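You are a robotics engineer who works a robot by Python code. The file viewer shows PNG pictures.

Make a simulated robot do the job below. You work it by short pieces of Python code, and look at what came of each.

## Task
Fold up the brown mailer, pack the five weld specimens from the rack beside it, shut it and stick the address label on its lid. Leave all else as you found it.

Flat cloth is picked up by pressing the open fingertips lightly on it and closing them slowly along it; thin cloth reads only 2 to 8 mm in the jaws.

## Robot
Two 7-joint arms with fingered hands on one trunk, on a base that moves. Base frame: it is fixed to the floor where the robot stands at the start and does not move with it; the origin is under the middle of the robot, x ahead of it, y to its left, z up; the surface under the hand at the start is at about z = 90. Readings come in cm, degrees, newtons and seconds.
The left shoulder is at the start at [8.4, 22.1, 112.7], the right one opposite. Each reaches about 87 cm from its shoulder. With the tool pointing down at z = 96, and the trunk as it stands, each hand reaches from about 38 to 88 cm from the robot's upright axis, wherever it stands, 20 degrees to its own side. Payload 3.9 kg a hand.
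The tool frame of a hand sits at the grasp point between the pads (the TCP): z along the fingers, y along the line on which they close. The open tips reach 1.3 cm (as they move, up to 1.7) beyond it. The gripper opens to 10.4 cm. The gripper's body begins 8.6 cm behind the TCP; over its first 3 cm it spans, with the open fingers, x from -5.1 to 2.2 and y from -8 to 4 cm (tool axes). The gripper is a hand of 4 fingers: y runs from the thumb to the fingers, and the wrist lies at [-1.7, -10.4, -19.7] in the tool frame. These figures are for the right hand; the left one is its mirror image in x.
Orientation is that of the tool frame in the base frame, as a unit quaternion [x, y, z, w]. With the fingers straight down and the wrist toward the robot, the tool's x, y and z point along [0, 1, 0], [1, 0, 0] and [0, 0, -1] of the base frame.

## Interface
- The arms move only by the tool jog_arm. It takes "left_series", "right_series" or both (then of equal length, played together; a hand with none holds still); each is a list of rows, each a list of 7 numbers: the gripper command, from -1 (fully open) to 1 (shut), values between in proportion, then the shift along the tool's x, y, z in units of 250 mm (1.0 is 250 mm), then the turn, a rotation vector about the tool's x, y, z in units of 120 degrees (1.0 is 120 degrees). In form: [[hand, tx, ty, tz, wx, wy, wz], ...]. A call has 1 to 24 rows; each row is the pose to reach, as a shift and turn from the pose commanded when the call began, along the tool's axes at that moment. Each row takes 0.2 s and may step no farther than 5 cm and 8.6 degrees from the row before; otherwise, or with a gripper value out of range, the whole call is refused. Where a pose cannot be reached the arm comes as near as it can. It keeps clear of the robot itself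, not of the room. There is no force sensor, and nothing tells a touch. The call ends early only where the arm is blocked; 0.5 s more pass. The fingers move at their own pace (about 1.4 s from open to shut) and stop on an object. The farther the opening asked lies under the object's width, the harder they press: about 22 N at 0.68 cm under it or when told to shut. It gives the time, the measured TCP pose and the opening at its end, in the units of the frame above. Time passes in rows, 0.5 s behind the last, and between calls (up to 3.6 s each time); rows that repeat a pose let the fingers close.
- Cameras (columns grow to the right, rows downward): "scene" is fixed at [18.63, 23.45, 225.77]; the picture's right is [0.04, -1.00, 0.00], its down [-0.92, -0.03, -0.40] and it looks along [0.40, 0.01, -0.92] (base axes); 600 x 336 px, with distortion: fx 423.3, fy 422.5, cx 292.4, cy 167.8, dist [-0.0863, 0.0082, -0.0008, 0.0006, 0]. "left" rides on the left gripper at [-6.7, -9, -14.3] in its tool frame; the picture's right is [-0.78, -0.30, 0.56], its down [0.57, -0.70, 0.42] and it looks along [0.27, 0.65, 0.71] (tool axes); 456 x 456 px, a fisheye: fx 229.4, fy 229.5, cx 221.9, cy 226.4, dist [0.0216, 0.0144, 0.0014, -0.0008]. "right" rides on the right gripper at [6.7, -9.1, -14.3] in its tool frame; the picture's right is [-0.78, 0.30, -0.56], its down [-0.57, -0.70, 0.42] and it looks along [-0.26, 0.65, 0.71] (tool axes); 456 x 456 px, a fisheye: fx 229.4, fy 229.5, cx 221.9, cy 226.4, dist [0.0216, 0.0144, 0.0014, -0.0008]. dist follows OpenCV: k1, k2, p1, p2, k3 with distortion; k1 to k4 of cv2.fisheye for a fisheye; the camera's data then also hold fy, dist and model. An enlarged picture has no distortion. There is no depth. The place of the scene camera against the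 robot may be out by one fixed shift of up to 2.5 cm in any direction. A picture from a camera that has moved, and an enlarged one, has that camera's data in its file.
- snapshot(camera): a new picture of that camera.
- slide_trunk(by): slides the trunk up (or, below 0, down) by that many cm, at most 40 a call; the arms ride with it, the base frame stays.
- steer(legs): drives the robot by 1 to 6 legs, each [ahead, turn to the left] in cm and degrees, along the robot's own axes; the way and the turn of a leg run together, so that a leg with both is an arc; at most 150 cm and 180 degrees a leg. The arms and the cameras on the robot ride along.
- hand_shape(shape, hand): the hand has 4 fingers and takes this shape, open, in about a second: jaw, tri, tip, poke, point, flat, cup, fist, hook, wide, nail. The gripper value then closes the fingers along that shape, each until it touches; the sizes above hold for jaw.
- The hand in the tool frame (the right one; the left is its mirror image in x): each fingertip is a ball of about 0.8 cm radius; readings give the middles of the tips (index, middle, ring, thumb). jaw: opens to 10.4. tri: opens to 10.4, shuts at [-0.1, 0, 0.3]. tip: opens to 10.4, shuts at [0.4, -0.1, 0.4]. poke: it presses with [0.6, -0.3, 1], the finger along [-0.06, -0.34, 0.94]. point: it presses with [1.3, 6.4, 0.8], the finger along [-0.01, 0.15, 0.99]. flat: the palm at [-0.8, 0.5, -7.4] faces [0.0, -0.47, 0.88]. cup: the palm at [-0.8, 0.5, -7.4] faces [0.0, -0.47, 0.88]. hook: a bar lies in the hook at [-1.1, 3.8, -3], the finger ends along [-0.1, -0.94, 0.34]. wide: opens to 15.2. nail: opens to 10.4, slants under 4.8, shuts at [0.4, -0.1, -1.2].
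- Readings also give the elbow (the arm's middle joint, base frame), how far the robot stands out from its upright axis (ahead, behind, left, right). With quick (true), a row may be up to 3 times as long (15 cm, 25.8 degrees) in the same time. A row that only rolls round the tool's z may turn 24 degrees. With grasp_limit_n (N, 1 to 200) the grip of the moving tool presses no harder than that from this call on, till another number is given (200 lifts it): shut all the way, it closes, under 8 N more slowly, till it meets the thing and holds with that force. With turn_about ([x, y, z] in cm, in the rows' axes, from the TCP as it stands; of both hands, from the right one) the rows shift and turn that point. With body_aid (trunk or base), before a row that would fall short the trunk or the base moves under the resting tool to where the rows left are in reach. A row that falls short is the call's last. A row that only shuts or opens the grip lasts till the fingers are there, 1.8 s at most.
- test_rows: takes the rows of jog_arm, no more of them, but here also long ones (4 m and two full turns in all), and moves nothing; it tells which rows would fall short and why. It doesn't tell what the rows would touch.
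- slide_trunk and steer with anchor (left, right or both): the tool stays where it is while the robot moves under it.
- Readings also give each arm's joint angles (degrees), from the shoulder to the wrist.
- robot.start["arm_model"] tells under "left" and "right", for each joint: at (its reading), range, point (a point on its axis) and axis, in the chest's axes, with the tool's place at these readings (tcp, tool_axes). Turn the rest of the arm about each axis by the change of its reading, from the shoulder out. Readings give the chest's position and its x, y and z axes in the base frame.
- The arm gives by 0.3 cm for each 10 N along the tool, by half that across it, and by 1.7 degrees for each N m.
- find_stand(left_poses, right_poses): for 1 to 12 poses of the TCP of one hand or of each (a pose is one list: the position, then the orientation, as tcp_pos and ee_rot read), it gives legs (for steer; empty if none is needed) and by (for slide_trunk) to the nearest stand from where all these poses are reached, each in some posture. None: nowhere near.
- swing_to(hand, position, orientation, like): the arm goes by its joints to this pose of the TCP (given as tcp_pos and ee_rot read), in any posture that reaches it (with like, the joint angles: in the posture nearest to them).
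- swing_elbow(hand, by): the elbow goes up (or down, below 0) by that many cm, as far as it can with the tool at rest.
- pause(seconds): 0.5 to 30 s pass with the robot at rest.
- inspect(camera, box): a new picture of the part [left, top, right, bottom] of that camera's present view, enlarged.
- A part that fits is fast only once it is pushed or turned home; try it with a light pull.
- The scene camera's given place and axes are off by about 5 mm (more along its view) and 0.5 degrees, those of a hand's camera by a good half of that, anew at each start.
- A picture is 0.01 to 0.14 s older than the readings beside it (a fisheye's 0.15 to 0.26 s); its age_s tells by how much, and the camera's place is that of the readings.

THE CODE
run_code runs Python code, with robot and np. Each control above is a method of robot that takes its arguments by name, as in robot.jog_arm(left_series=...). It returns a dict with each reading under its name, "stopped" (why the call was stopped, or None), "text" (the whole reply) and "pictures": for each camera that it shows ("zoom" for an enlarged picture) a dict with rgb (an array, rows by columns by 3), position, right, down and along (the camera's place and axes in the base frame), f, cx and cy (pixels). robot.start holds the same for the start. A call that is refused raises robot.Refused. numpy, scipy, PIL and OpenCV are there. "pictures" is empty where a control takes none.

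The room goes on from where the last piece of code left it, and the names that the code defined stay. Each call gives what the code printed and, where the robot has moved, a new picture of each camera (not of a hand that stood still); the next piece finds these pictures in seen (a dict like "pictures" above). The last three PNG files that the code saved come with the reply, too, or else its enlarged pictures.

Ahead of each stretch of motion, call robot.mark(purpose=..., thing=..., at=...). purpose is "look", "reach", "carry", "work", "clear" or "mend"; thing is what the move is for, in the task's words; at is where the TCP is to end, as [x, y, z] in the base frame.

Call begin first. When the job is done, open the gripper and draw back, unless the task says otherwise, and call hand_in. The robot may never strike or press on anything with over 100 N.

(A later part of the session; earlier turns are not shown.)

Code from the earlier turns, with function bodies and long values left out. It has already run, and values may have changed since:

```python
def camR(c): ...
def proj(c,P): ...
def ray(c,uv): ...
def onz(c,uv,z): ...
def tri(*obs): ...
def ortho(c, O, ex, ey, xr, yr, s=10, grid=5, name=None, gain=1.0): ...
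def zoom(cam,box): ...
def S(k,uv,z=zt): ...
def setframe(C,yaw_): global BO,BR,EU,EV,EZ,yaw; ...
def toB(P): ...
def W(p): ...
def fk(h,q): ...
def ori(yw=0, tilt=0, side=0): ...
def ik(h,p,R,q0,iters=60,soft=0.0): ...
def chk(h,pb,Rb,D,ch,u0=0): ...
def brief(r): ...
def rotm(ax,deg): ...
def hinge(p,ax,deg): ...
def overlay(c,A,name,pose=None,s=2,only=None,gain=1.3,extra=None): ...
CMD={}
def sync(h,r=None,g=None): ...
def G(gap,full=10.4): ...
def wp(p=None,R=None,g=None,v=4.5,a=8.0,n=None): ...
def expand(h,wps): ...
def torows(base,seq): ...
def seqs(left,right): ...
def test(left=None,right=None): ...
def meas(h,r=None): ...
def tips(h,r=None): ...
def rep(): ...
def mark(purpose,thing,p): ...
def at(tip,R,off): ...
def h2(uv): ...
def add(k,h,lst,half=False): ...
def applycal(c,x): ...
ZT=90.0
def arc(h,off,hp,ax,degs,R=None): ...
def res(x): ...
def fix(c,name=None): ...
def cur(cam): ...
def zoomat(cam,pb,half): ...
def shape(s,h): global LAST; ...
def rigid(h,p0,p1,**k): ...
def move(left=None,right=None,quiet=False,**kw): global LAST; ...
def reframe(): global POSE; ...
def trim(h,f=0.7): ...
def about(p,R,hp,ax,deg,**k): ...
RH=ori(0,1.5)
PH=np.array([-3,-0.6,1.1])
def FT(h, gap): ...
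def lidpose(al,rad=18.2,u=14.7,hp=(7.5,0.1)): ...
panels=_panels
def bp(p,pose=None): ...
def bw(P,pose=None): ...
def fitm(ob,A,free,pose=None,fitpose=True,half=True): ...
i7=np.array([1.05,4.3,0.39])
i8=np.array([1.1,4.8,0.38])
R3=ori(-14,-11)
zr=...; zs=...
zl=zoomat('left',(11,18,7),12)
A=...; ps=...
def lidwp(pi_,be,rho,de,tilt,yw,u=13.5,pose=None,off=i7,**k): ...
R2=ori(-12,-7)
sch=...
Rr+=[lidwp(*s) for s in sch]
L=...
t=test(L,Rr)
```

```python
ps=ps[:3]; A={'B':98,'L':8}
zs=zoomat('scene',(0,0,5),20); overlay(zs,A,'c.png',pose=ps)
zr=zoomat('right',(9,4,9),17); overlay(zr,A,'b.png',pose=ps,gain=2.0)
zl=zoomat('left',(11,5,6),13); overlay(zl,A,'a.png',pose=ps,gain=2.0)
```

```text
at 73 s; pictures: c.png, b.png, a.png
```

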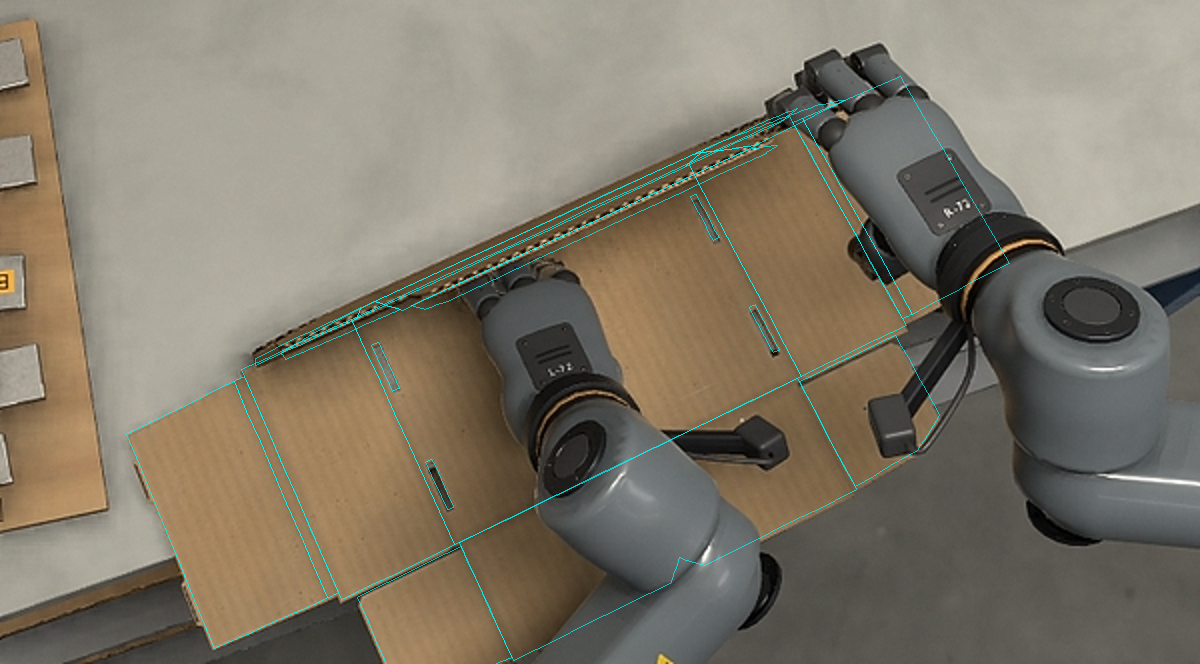

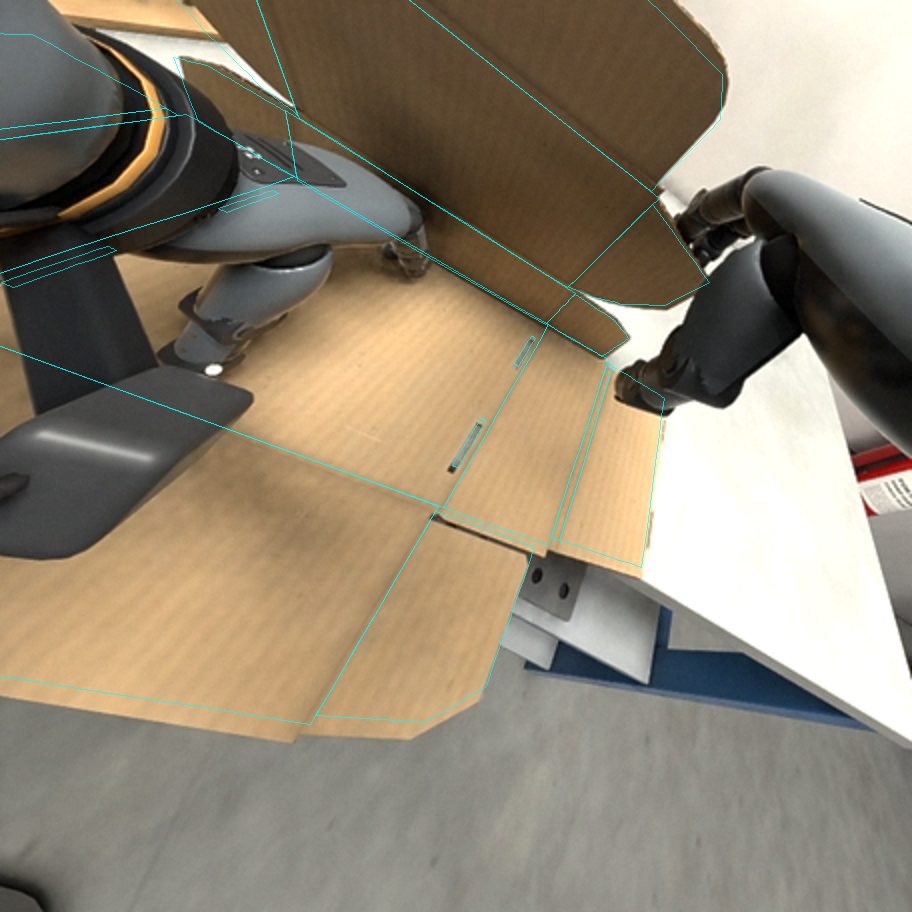

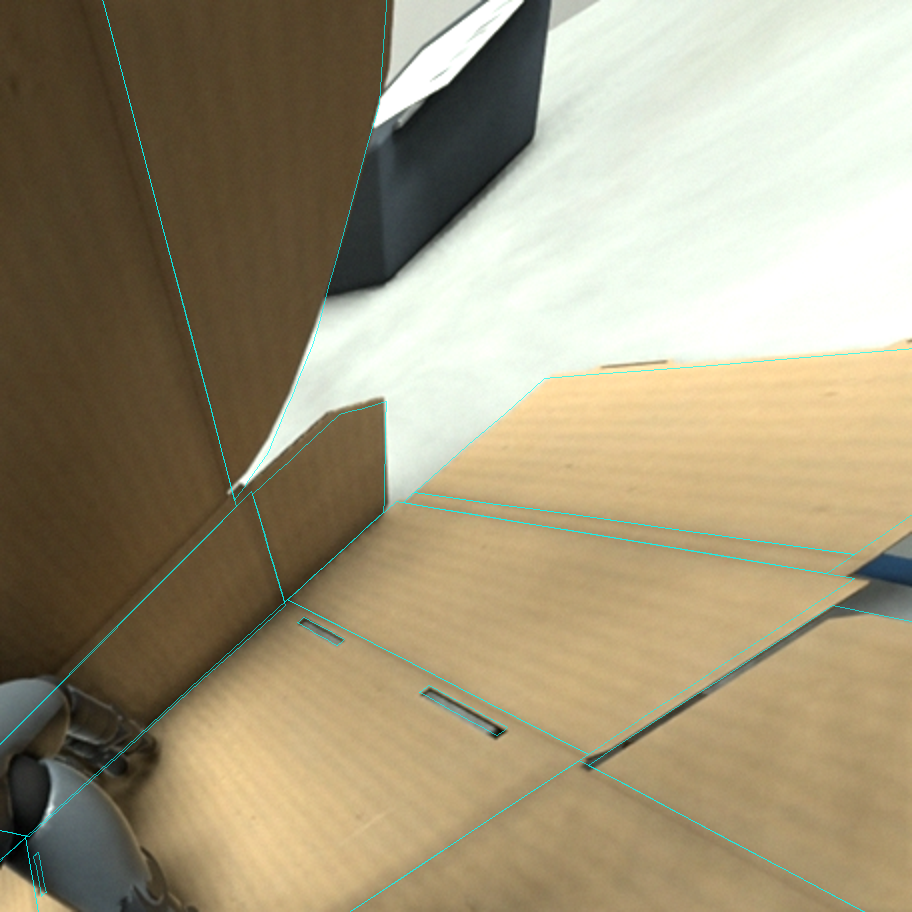

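```python
Rr=[lidwp(0,b,18,1,t,0) for b,t in [(95,14),(86,11),(77,8)]]
r=move(None,Rr,quiet=True)
A={'B':85,'L':0}
zs=zoomat('scene',(0,3,8),20); overlay(zs,A,'c.png',pose=ps)
zr=zoomat('right',(9,7,11),14); overlay(zr,A,'b.png',pose=ps,gain=2.0)
zl=zoomat('left',(11,6,6),13); overlay(zl,A,'a.png',pose=ps,gain=2.0)
```

```text
at 74 s; pictures: scene, right, c.png, b.png, a.png
```

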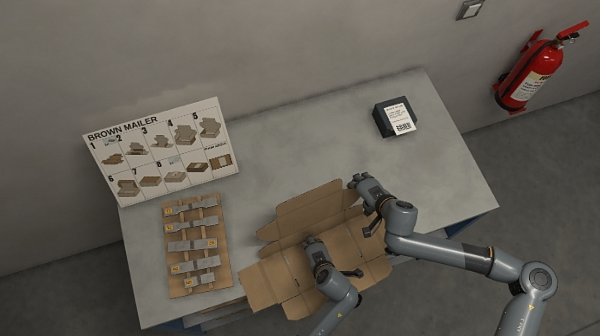

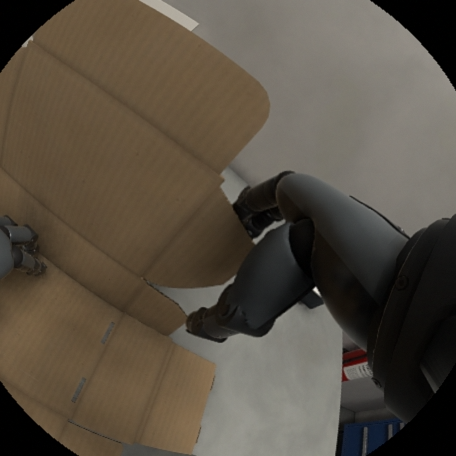

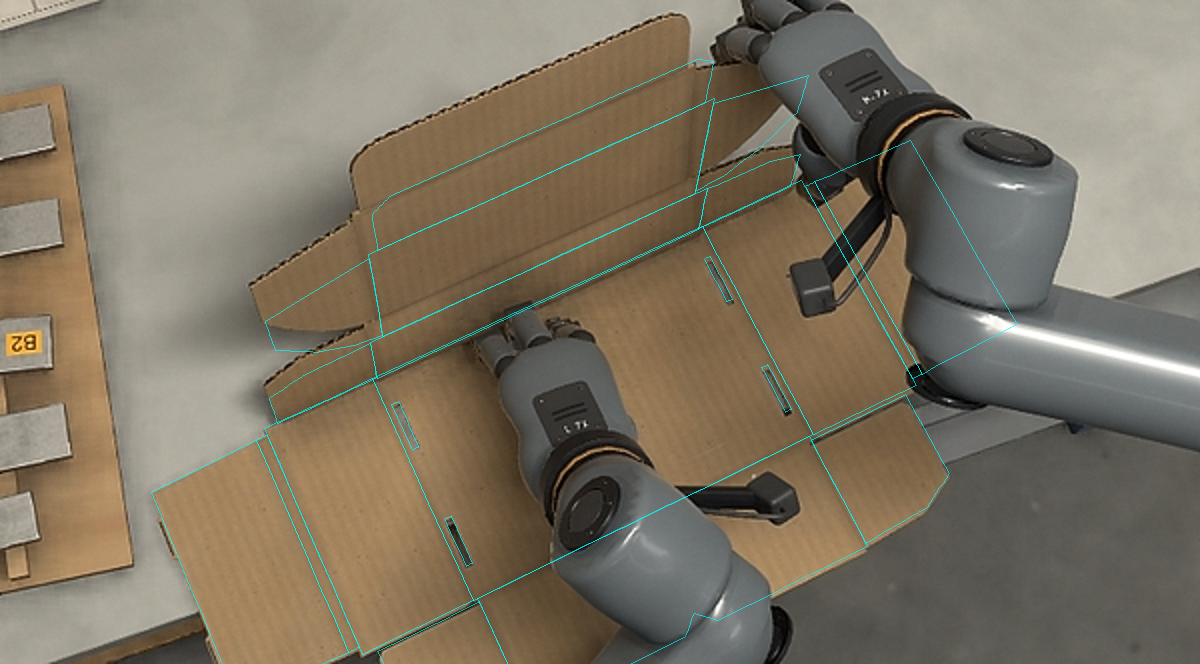

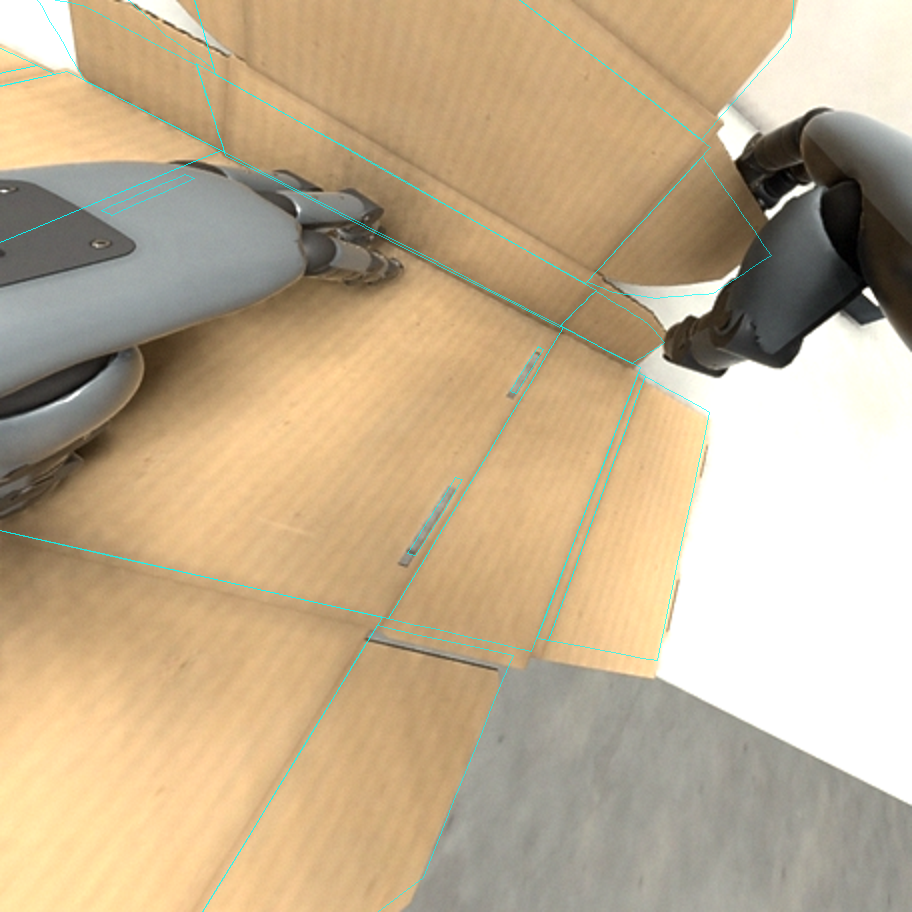

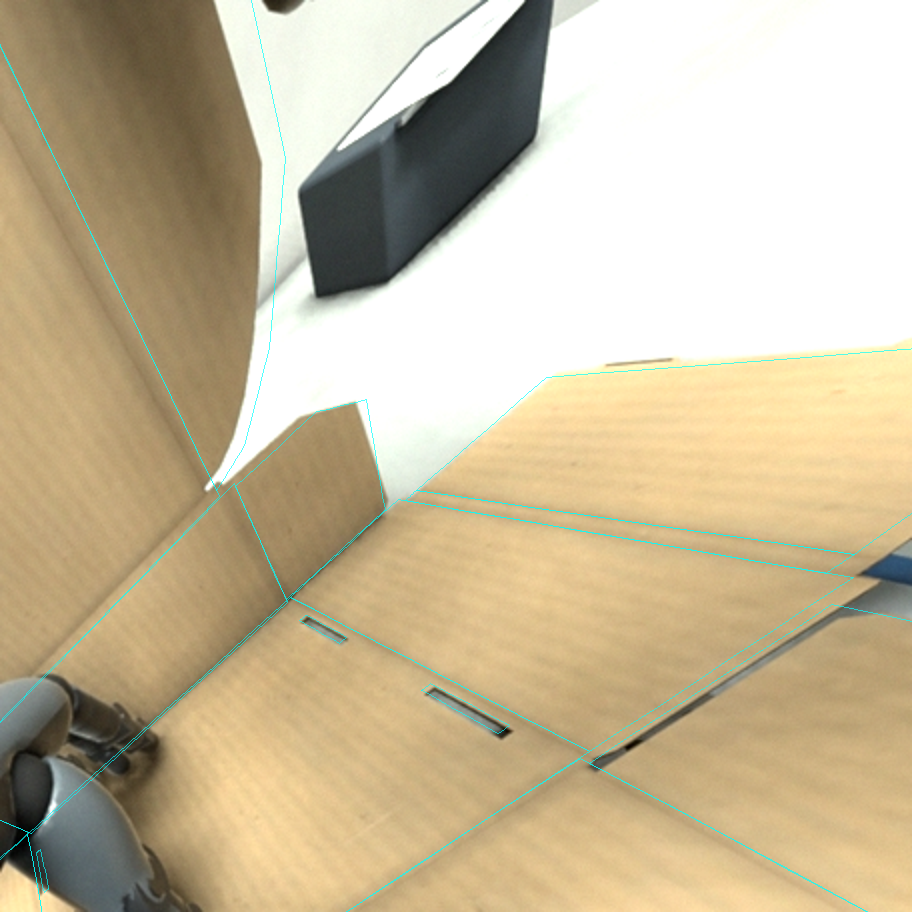

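```python
ps,A=fitm([(zs,'Dl',4,(249,285)),(zs,'L',3,(350,215)),(zs,'EBl',2,(264,386)),(zs,'slotr1',None,(718,280)),(zs,'slotr-1',None,(777,390)),(zs,'slotl1',None,(405,425)),(zs,'slotl-1',None,(458,542)),(zs,'Il',2,(154,492)),(zs,'L',2,(696,64)),(zr,'L',2,(722,124)),(zl,'Dr',3,(261,161)),(zl,'EBr',2,(357,403)),(zl,'Ir',2,(547,378))],A,['B','L'],pose=ps)
D=bp(panels(A)['Dr'],ps); n=np.cross(D[3]-D[0],D[5]-D[0]); n/=np.linalg.norm(n); print(n,(tips('right')-D[0])@n)
```

```text
pose [-0.91 -0.07  5.94] {'B': 78.0, 'L': 0.4} res [0.13 0.03 0.1  0.08 0.05 0.03 0.09 0.17 0.12 0.17 0.52 0.04 0.11]
[ 0.1  -0.97  0.2 ] [-1.37 -1.43 -1.33  6.81]
at 74 s; pictures: none, as the robot has not moved
```

```python
RL=ori(3,-3); ml,tl=FT('left',5)
pL=at((-3.5,0.6,0.55),RL,ml)
L=[wp(CMD['left'][0]+[0,0,1.2]),wp(pL+[0,0,1.3],RL,G(5),n=3),wp(pL+[0,0,0.4]),wp(pL)]
Rr=[wp(n=6)]+[lidwp(0,b,18,1,t,0) for b,t in [(86,11),(96,15),(105,19),(111,22),(114.5,24),(114.5,24),(107,20),(98,16),(89,13),(84,11)]]
t=test(L,Rr)
if 'every row' in t['text']:
    mark('work','brown mailer: back wall',Rr[5]['p'])
    r=move(L,Rr)
    A={'B':90,'L':0}
    zs=zoomat('scene',(0,3,8),20); overlay(zs,A,'c.png',pose=ps)
    zl=zoomat('left',(11,6,6),11); overlay(zl,A,'a.png',pose=ps,gain=1.5)
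```

```text
16 rows: every row is in reach
left fingertips at the last pose, as now bent (base frame): [[49.2, 14.0, 90.5], [48.4, 16.2, 90.5], [47.4, 18.4, 90.7], [37.9, 10.3, 91.4]]
right fingertips at the last pose, as now bent (base frame): [[61.6, 5.0, 108.0], [62.6, 3.1, 108.1], [63.6, 1.1, 108.5], [54.5, 0.2, 106.5]]
t 78.1
 left p[-2.02 -2.49  1.71] err[0.21 0.12 0.55] rot[ 0.59 -0.04 -0.11] gap 5.06 q[30, 12, -48, 103, 1, -94, 60]
    tool tips [[-1.04, 3.41, 0.37], [1.09, 3.34, 0.4], [3.13, 3.33, 0.06], [-0.08, -3.25, 0.33]]
    box tips [[-1.15, 0.95, 1.2], [-3.27, 0.77, 1.17], [-5.31, 0.67, 1.51], [-1.77, -5.74, 1.52]]
 right p[12.99  7.52 17.74] err[-0.05 -0.01  0.13] rot[ 0.18  0.02 -0.1 ] gap 6.76 q[66, 74, -68, 118, 45, -57, 68]
    tool tips [[1.14, 4.2, 0.25], [-1.07, 4.32, 0.42], [-3.29, 4.33, 0.08], [0.01, -4.38, 0.3]]
    box tips [[11.43, 11.55, 18.31], [13.61, 11.93, 18.17], [15.83, 12.1, 18.5], [13.41, 3.31, 16.6]]
at 78 s; pictures: scene, right, left, c.png, a.png
```

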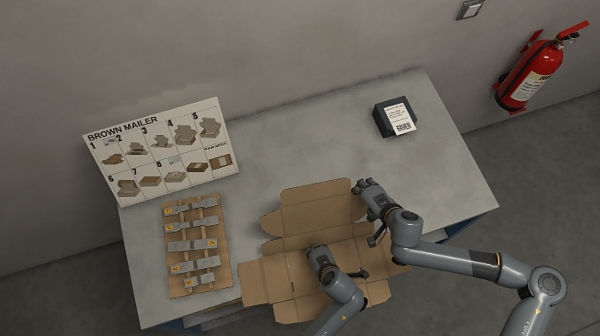

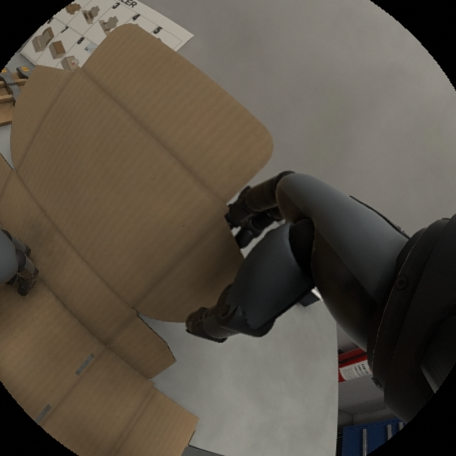

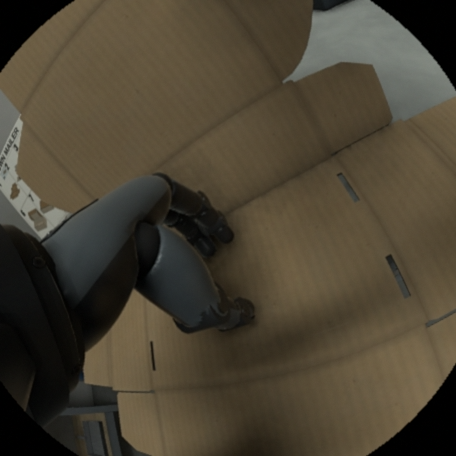

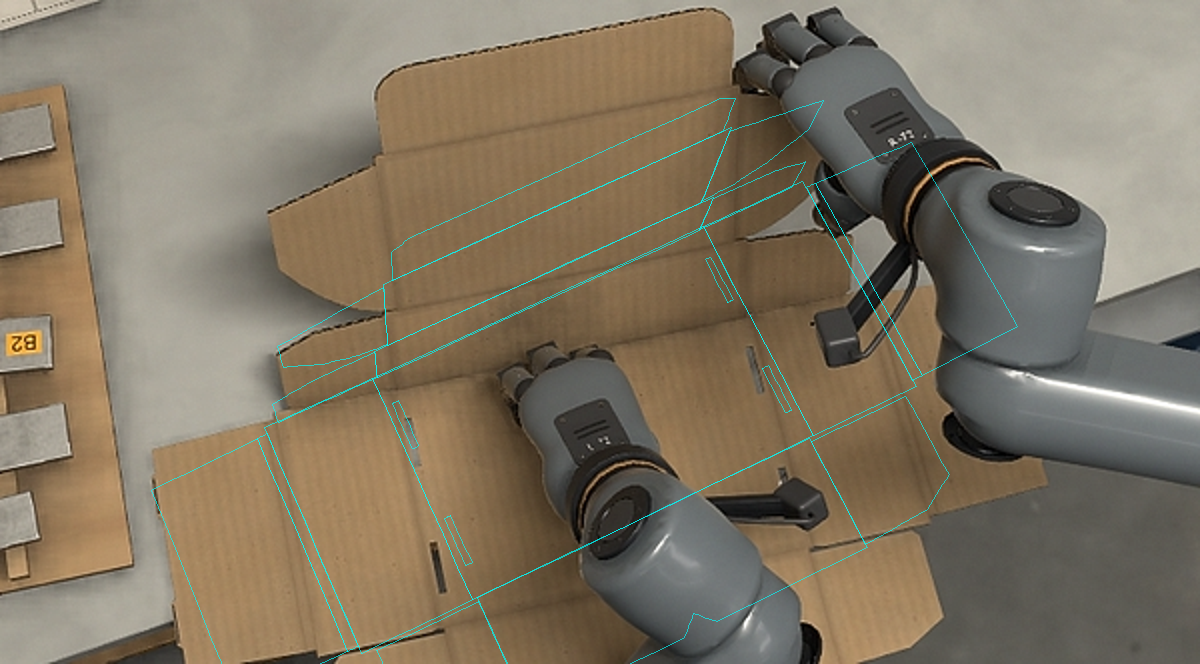

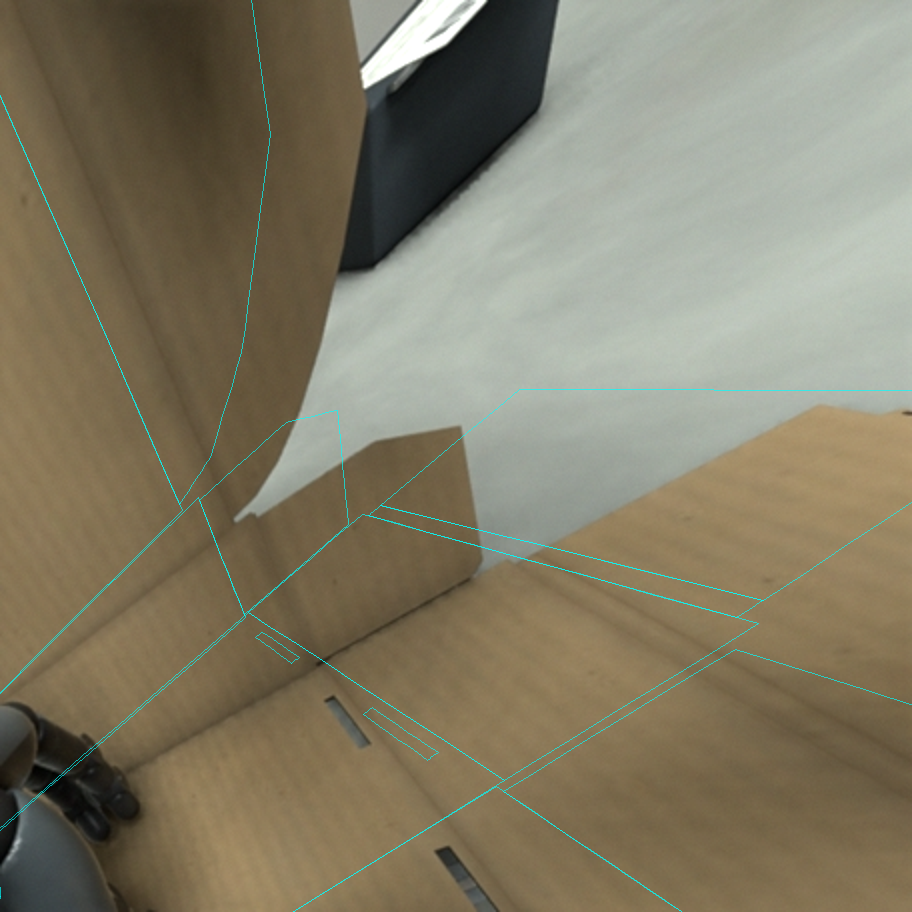

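```python
ps0=list(ps)
ps,A=fitm([(zs,'Dl',4,(267,212)),(zs,'L',3,(377,156)),(zs,'EBl',2,(277,353)),(zs,'slotr1',None,(755,369)),(zs,'slotl-1',None,(438,567)),(zs,'Il',2,(152,449)),(zs,'Ir',1,(1047,485)),(zs,'EBr',2,(852,240)),(zl,'Dr',3,(366,102)),(zl,'EBr',2,(461,426)),(zl,'Ir',2,(820,405)),(zl,'slotr1',None,(347,722))],{'B':78},['B','L'],pose=[0,-2,-7])
Rz=rotm([0,0,1],ps[2]-ps0[2])[:2,:2]; print('pivot',np.linalg.solve(np.eye(2)-Rz,np.array(ps[:2])-Rz@np.array(ps0[:2])))
for k in ['base','Dr','Ir','Il']: print(k,np.round(bp(panels(A)[k],ps),1).tolist())
```

```text
pose [-1.83 -3.67 -7.17] {'B': 65.5, 'L': 0.6} res [0.08 0.21 0.13 0.03 0.11 0.14 0.04 0.15 0.39 0.15 0.07 0.17]
pivot [-17.05   2.14]
base [[-14.6, -9.6, 0.2], [9.0, -12.6, 0.2], [10.9, 2.3, 0.2], [-12.7, 5.3, 0.2]]
Dr [[10.1, 5.5, 7.2], [12.1, 5.5, 7.6], [14.5, 6.0, 9.4], [16.8, 7.1, 12.5], [17.2, 9.2, 17.3], [10.8, 10.9, 19.5]]
Ir [[17.2, -13.2, 0.2], [24.4, -13.9, 0.2], [26.1, -0.3, 0.2], [19.0, 0.8, 0.2]]
Il [[-22.6, -8.2, 0.2], [-29.7, -7.1, 0.2], [-28.0, 6.5, 0.2], [-20.9, 5.8, 0.2]]
at 78 s; pictures: none, as the robot has not moved
```

```python
D=bp(panels(A)['Dr'],ps); n=np.cross(D[3]-D[0],D[5]-D[0]); n/=np.linalg.norm(n); print(n,(tips('right')-D[0])@n)
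z1=zoomat('scene',(13,10.5,18),5); overlay(z1,A,'a.png',pose=ps,gain=1.8,extra=[W(t+[0,0,ZT]) for t in tips('right')])
z2=zoomat('right',(13,10.5,18),4); overlay(z2,A,'b.png',pose=ps,gain=2.2,extra=[W(t+[0,0,ZT]) for t in tips('right')])
```

```text
[-0.11 -0.91  0.41] [-1.1  -1.75 -2.02  5.46]
at 78 s; pictures: a.png, b.png
```

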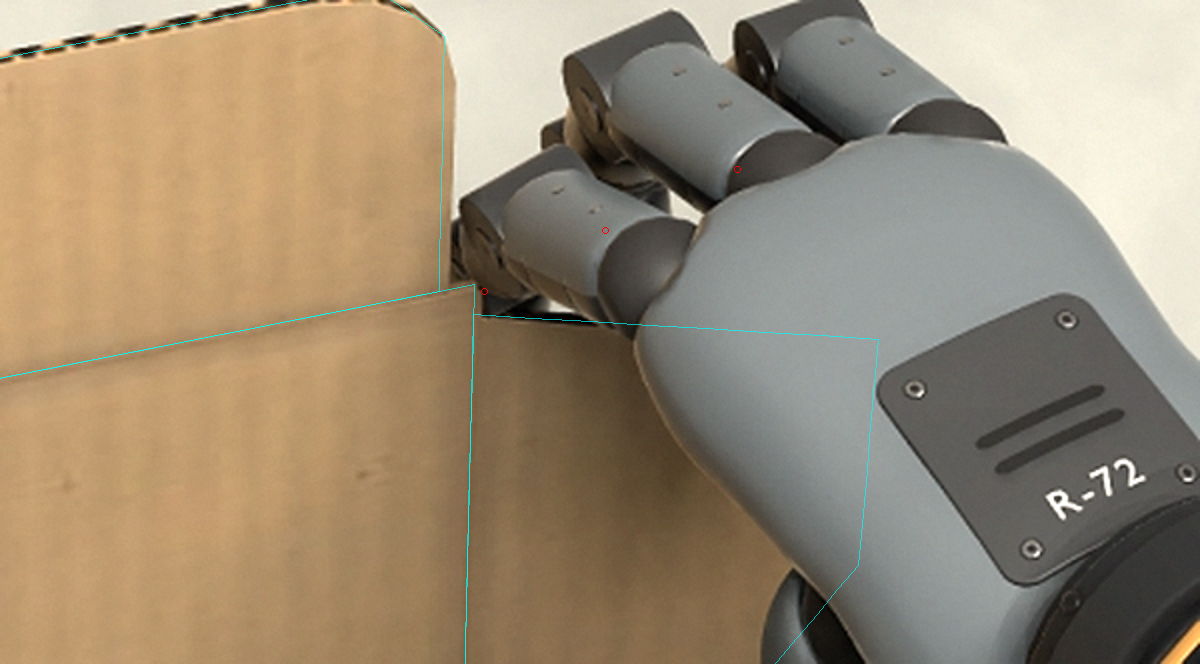

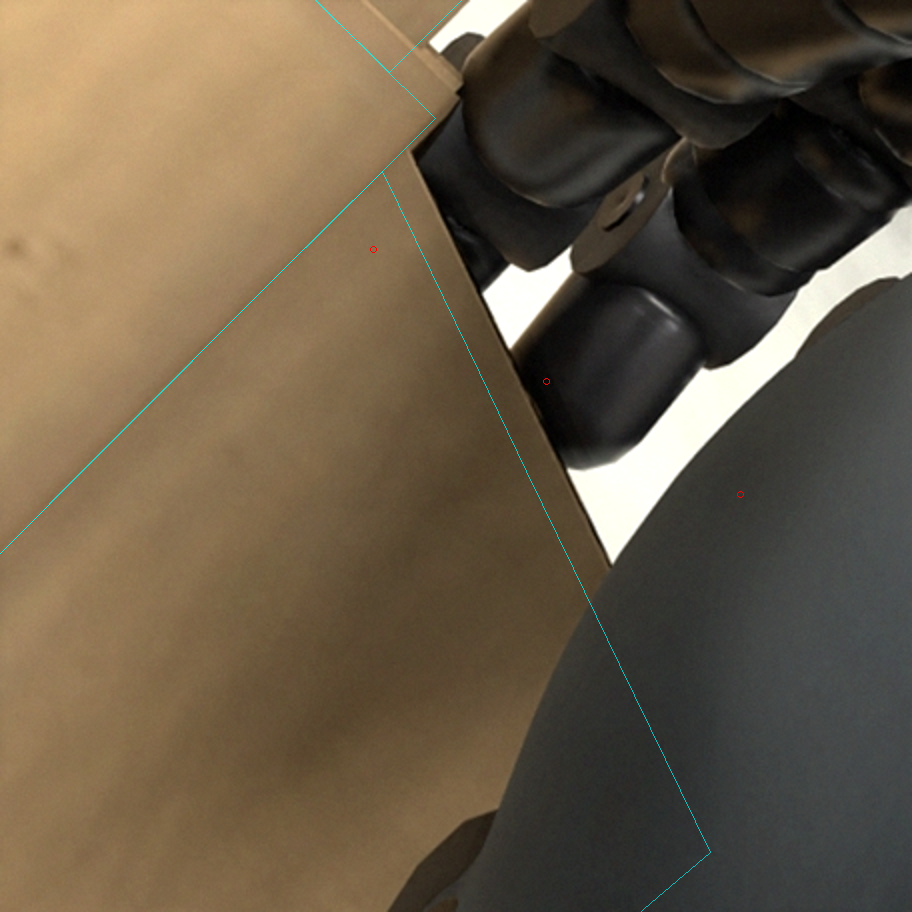

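```python
Rr=[lidwp(0,b,18.4,1.3,t,y,u=u) for b,t,y,u in [(63,7,6,12.5),(55,3,0,13.5),(46,-1,-4,13.5)]]
mark('work','brown mailer: back wall',Rr[-1]['p'])
r=move(None,Rr)
A={'B':55,'L':0}
zs=zoomat('scene',(0,1,8),22); overlay(zs,A,'c.png',pose=ps)
zl=zoomat('left',(13,6,7),12); overlay(zl,A,'a.png',pose=ps,gain=1.5)
z2=zoomat('right',tips('right')[1],7); overlay(z2,A,'b.png',pose=ps,gain=2.0,extra=[W(t+[0,0,ZT]) for t in tips('right')])
```

```text
t 79.6
 left p[-2.01 -2.46  1.71] err[0.22 0.15 0.55] rot[ 0.59 -0.04 -0.11] gap 4.99 q[31, 12, -48, 103, 1, -95, 60]
    tool tips [[-1.01, 3.3, 0.31], [1.09, 3.34, 0.4], [3.13, 3.33, 0.06], [-0.08, -3.25, 0.33]]
    box tips [[-1.17, 0.87, 1.26], [-3.27, 0.8, 1.17], [-5.31, 0.7, 1.51], [-1.77, -5.71, 1.52]]
 right p[14.39 11.46 13.1 ] err[-0.15  0.07  0.1 ] rot[ 0.   -0.08 -0.04] gap 7.01 q[72, 61, -72, 100, 54, -70, 72]
    tool tips [[1.11, 4.3, 0.36], [-1.07, 4.32, 0.42], [-3.29, 4.33, 0.08], [0.01, -4.38, 0.3]]
    box tips [[14.13, 15.89, 12.66], [16.27, 15.49, 12.61], [18.45, 15.07, 12.95], [13.52, 7.17, 12.88]]
at 80 s; pictures: scene, right, c.png, a.png, b.png
```

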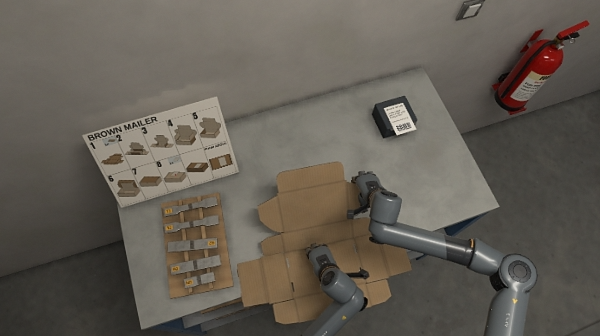

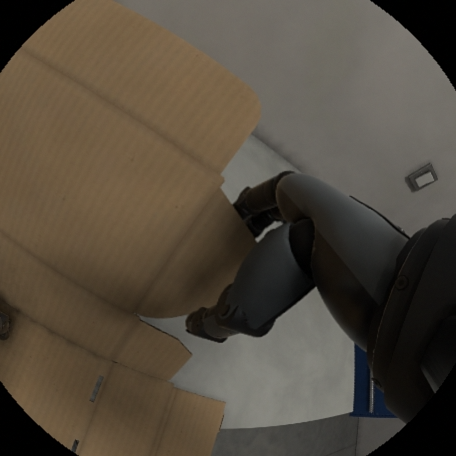

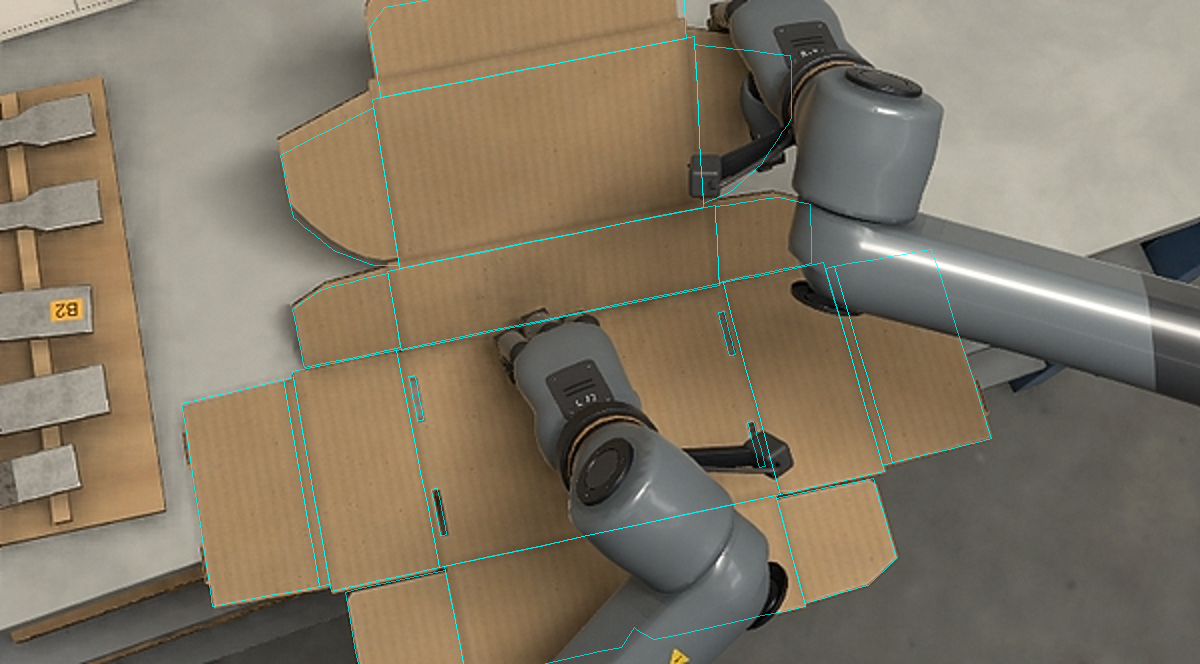

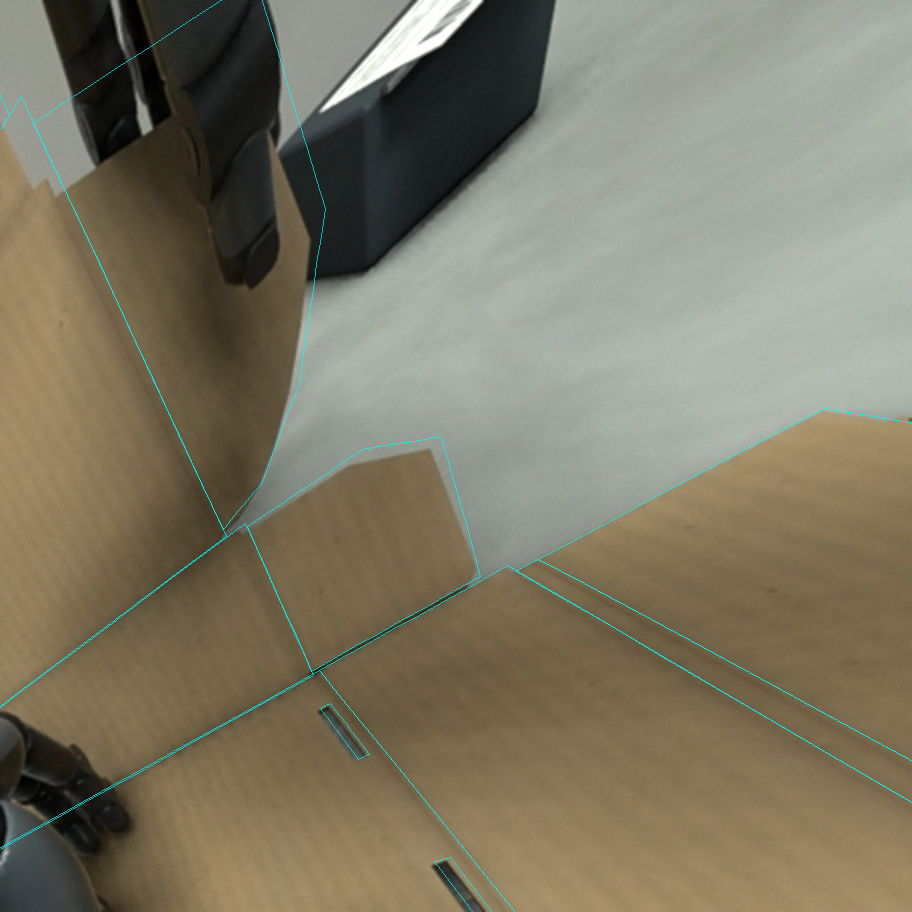

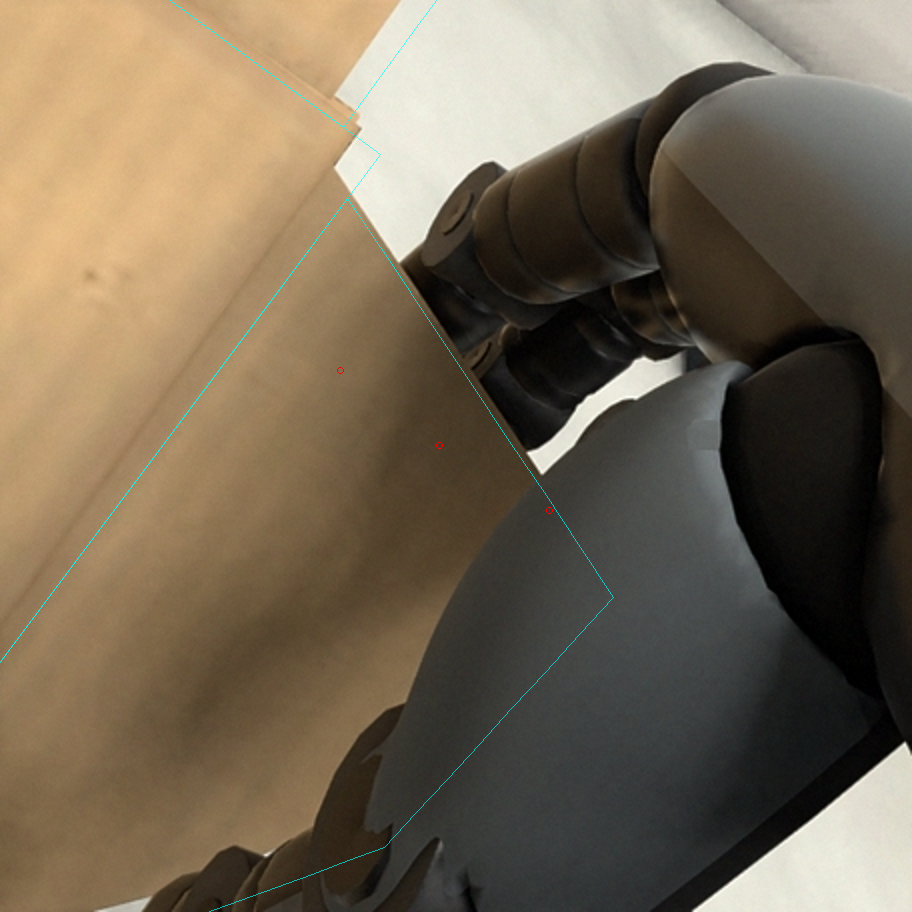

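```python
ps,A=fitm([(zs,'Dl',4,(277,139)),(zs,'L',3,(369,79)),(zs,'L',2,(686,18)),(zs,'EBl',2,(291,304)),(zs,'slotr1',None,(727,333)),(zs,'slotl-1',None,(439,512)),(zs,'Il',2,(183,404)),(zs,'Ir',1,(991,438)),(zl,'Dr',3,(310,239)),(zl,'EBr',2,(430,449)),(zl,'Ir',2,(822,408)),(zl,'L',2,(46,179)),(zl,'Dr',5,(54,196)),(z2,'L',2,(361,127)),(z2,'Dr',5,(334,167))],{'B':50},['B','L'],pose=ps)
D=bp(panels(A)['Dr'],ps); p,R=meas('right'); print('edge in tool',[(R.T@(q-p)).round(2) for q in np.linspace(D[5],D[4],5)])
z1=zoomat('scene',(14,15.5,14.5),4); overlay(z1,A,'a.png',pose=ps,gain=1.8,extra=[W(t+[0,0,ZT]) for t in tips('right')])
```

```text
pose [-1.81 -3.63 -7.17] {'B': 49.6, 'L': -0.8} res [0.05 0.11 0.09 0.07 0.01 0.05 0.1  0.04 0.23 0.19 0.02 0.09 0.07 0.1  0.12]
edge in tool [array([ 3.74,  4.  , -3.14]), array([ 2.09,  3.73, -2.69]), array([ 0.44,  3.47, -2.23]), array([-1.21,  3.2 , -1.78]), array([-2.85,  2.93, -1.33])]
at 80 s; pictures: a.png
```

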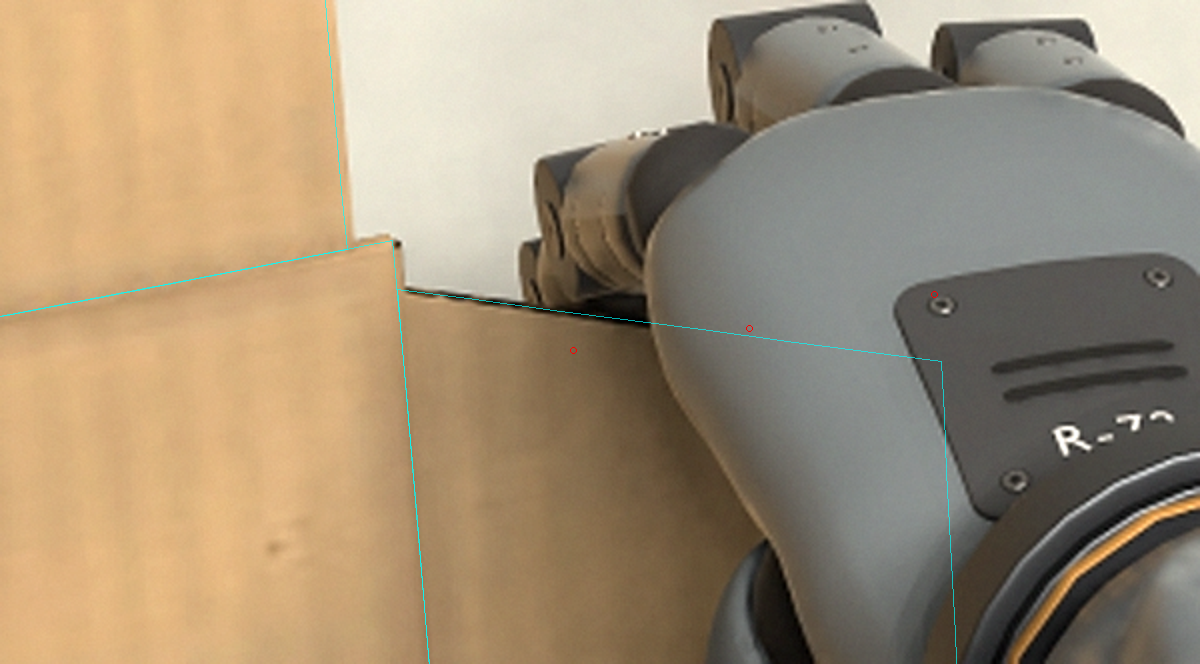

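```python
Rr=[lidwp(0,b,rho,1.5,t,y) for b,rho,t,y in [(38,18.9,-5,-8),(30,19.2,-8,-12)]]
r=move(None,Rr,quiet=True)
A={'B':40,'L':0}
zs=zoomat('scene',(0,4,6),22); overlay(zs,A,'c.png',pose=ps)
zl=zoomat('left',(13,10,7),12); overlay(zl,A,'a.png',pose=ps,gain=1.5)
```

```text
at 81 s; pictures: scene, right, c.png, a.png
```

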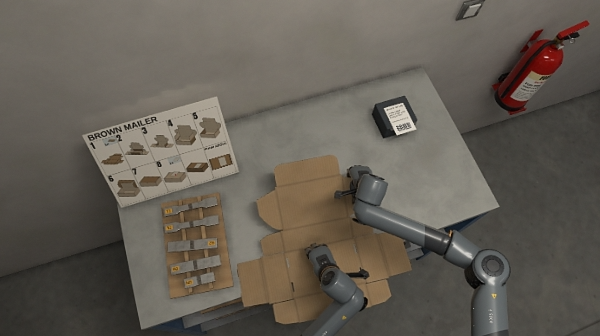

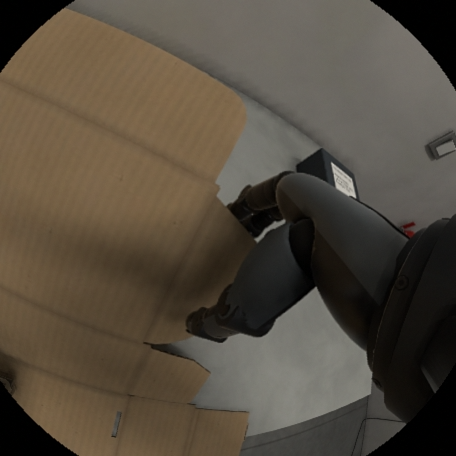

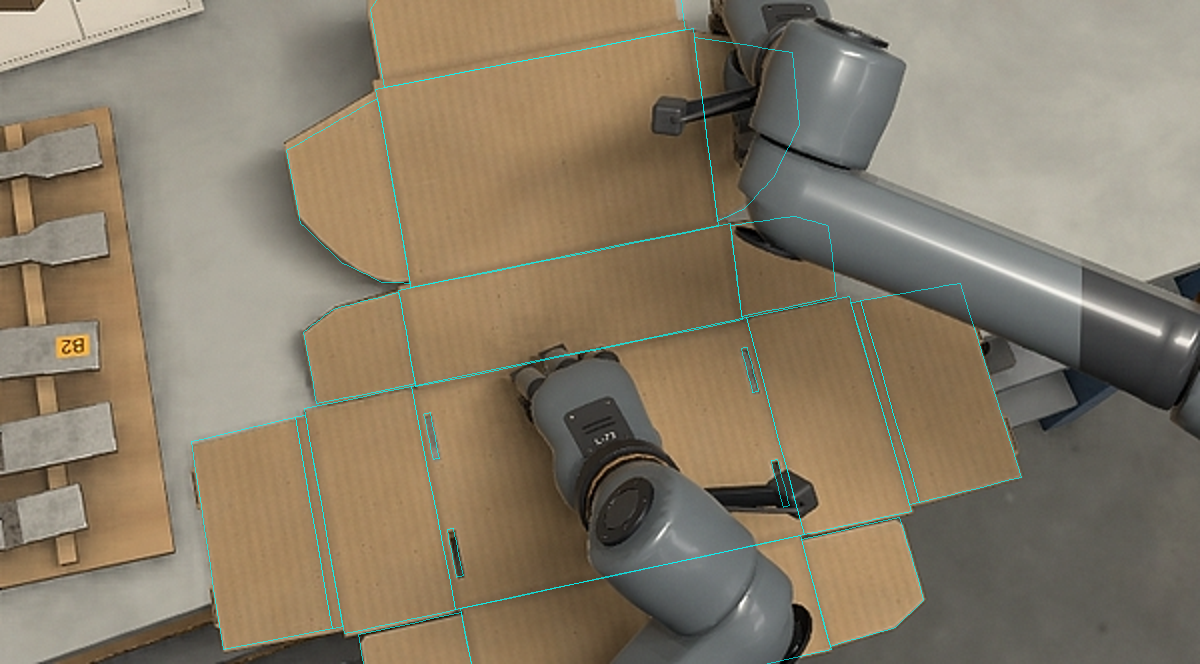

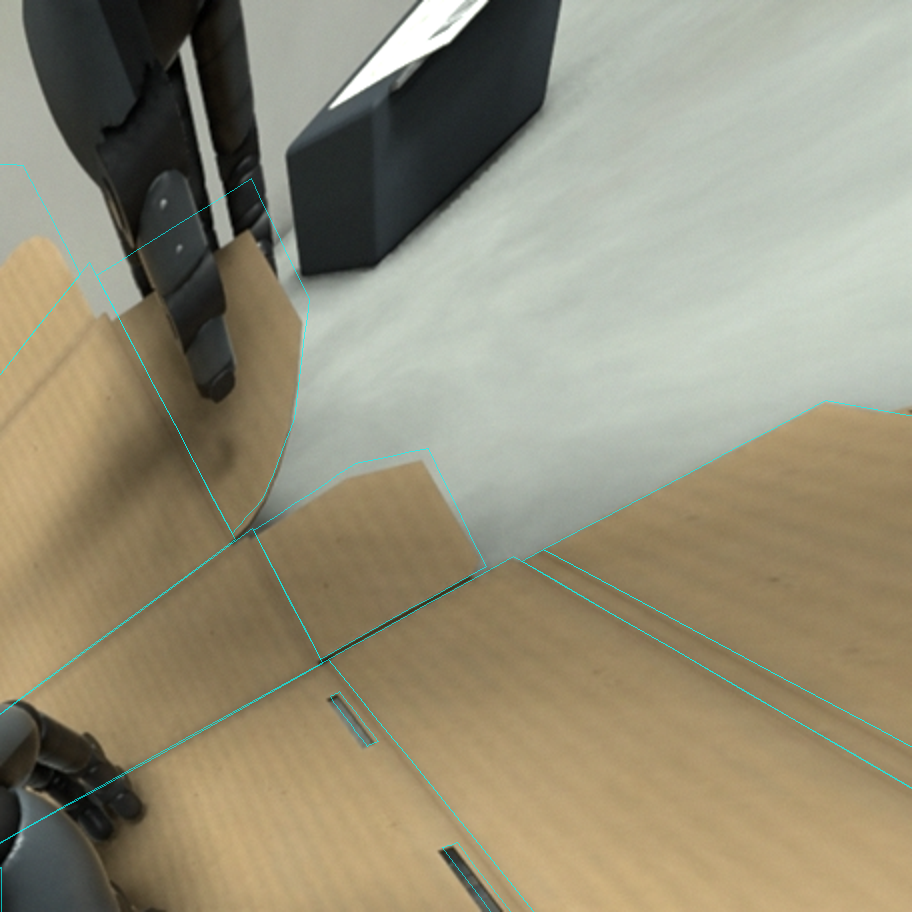

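```python
z2=zoomat('right',tips('right')[0],5)
ps,A=fitm([(zs,'Dl',4,(284,143)),(zs,'L',3,(374,81)),(zs,'EBl',2,(303,331)),(zs,'slotr1',None,(750,370)),(zs,'slotl-1',None,(456,553)),(zs,'Il',2,(192,442)),(zs,'Ir',1,(1020,477)),(zl,'Dr',3,(302,323)),(zl,'Dr',4,(250,231)),(zl,'EBr',2,(422,460)),(zl,'Ir',2,(827,402)),(zl,'L',2,(104,313)),(zl,'Dr',5,(112,320))],{'B':36},['B','L'],pose=ps)
D=bp(panels(A)['Dr'],ps); p,R=meas('right'); print('edge in tool',[(R.T@(q-p)).round(2) for q in np.linspace(D[5],D[4],5)])
overlay(z2,A,'b.png',pose=ps,gain=2.0,extra=[W(t+[0,0,ZT]) for t in tips('right')])
```

```text
pose [-1.83 -3.65 -7.11] {'B': 36.3, 'L': -2.7} res [0.04 0.09 0.04 0.02 0.07 0.08 0.09 0.2  0.03 0.17 0.07 0.13 0.05]
edge in tool [array([ 3.75,  3.1 , -3.08]), array([ 2.05,  3.  , -2.73]), array([ 0.36,  2.9 , -2.38]), array([-1.33,  2.8 , -2.03]), array([-3.02,  2.69, -1.68])]
at 81 s; pictures: b.png
```

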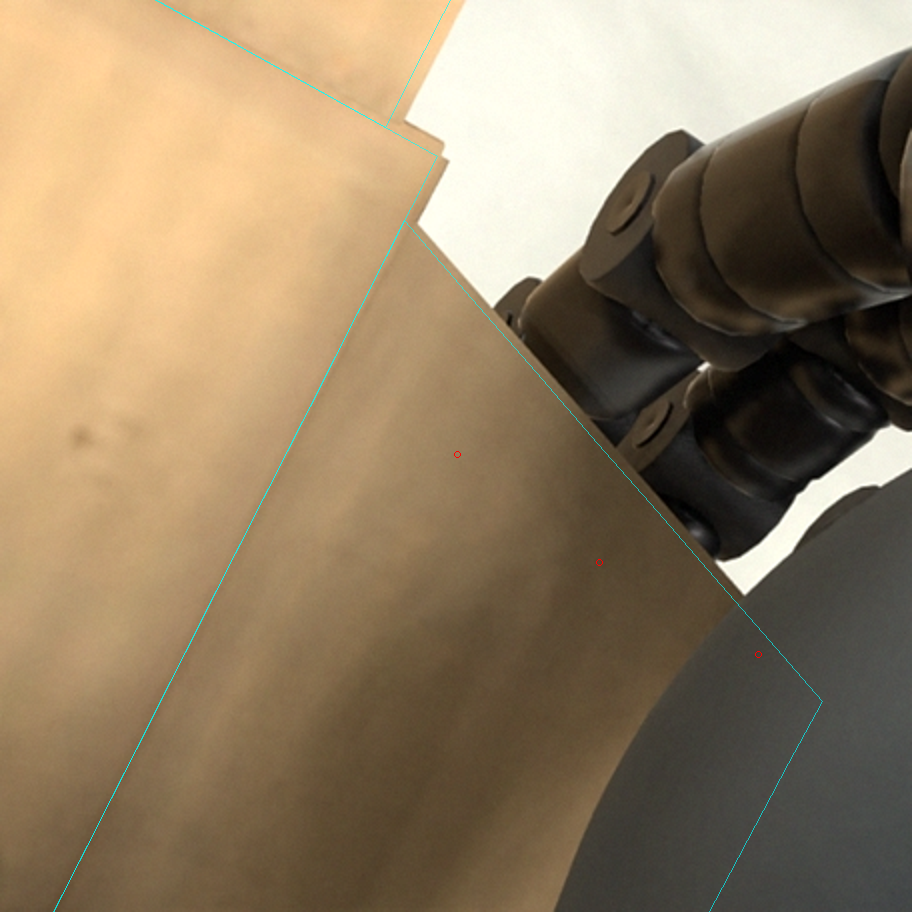

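```python
POSE=list(ps)
def bo(yw=0,tilt=0,side=0): return ori(yw+POSE[2],tilt,side)
T10=np.array([0.03,-6.0,0.1])
def fw(al,rho,de,tilt,yw,u=6.5,off=T10,**k):
    a=np.radians(al); tip=bp((u,-7.45-rho*np.cos(a)-de*np.sin(a),0.1+rho*np.sin(a)-de*np.cos(a))); R=bo(yw,tilt)
    return wp(at(tip,R,off),R,**k)
RLh=bo(-80,0); pLh=bp((-5,2.8,1.15))
L=[wp(n=2),wp(CMD['left'][0]+[0,0,2.2],n=2),wp(pLh+[0,0,2.2],RLh,G(6)),wp(pLh+[0,0,0.7]),wp(pLh)]
p=CMD['right'][0]
Rr=[wp(p+[3,0,0]),wp(p+[7.5,-1,0.5]),wp((21,-2,12),bo(15,18),-1),wp((10,-17,8),bo(25,38)),fw(0,9.6,1.0,45,25),fw(0,8.6,2.2,45,25),fw(0,7.3,2.2,45,25)]
FA=[(0,7.2,1.45,45,25),(8,6.95,1.4,45,25),(18,6.6,1.3,45,24),(30,6.3,1.2,43,22),(45,6.0,1.05,40,20),(60,5.8,1.0,36,17),(75,5.8,1,32,14),(90,5.8,1,27,10),(103,5.8,1,23,8),(115,5.8,1,20,6),(125,5.8,1,17,5)]
t=test(L,Rr+[fw(*a) for a in FA])
```

```text
29 rows: right hand would fall short: row 11 (row 11: joint 4 at its end (1 is at the shoulder); short by 4.0 cm and 4.0 degrees; the last pose is in reach with the trunk moved by -5.0 cm; with body_aid the robot looks for a place from which the rows are in reach)
left fingertips at the last pose, as now bent (base frame): [[44.5, 14.1, 90.7], [46.4, 15.0, 90.7], [48.4, 15.7, 91.0], [42.7, 20.6, 90.8]]
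right fingertips at the last pose, as now bent (base frame): [[48.3, 8.6, 98.2], [49.1, 6.5, 98.2], [49.7, 4.4, 98.6], [40.8, 4.8, 95.8]]
at 81 s; pictures: scene
```

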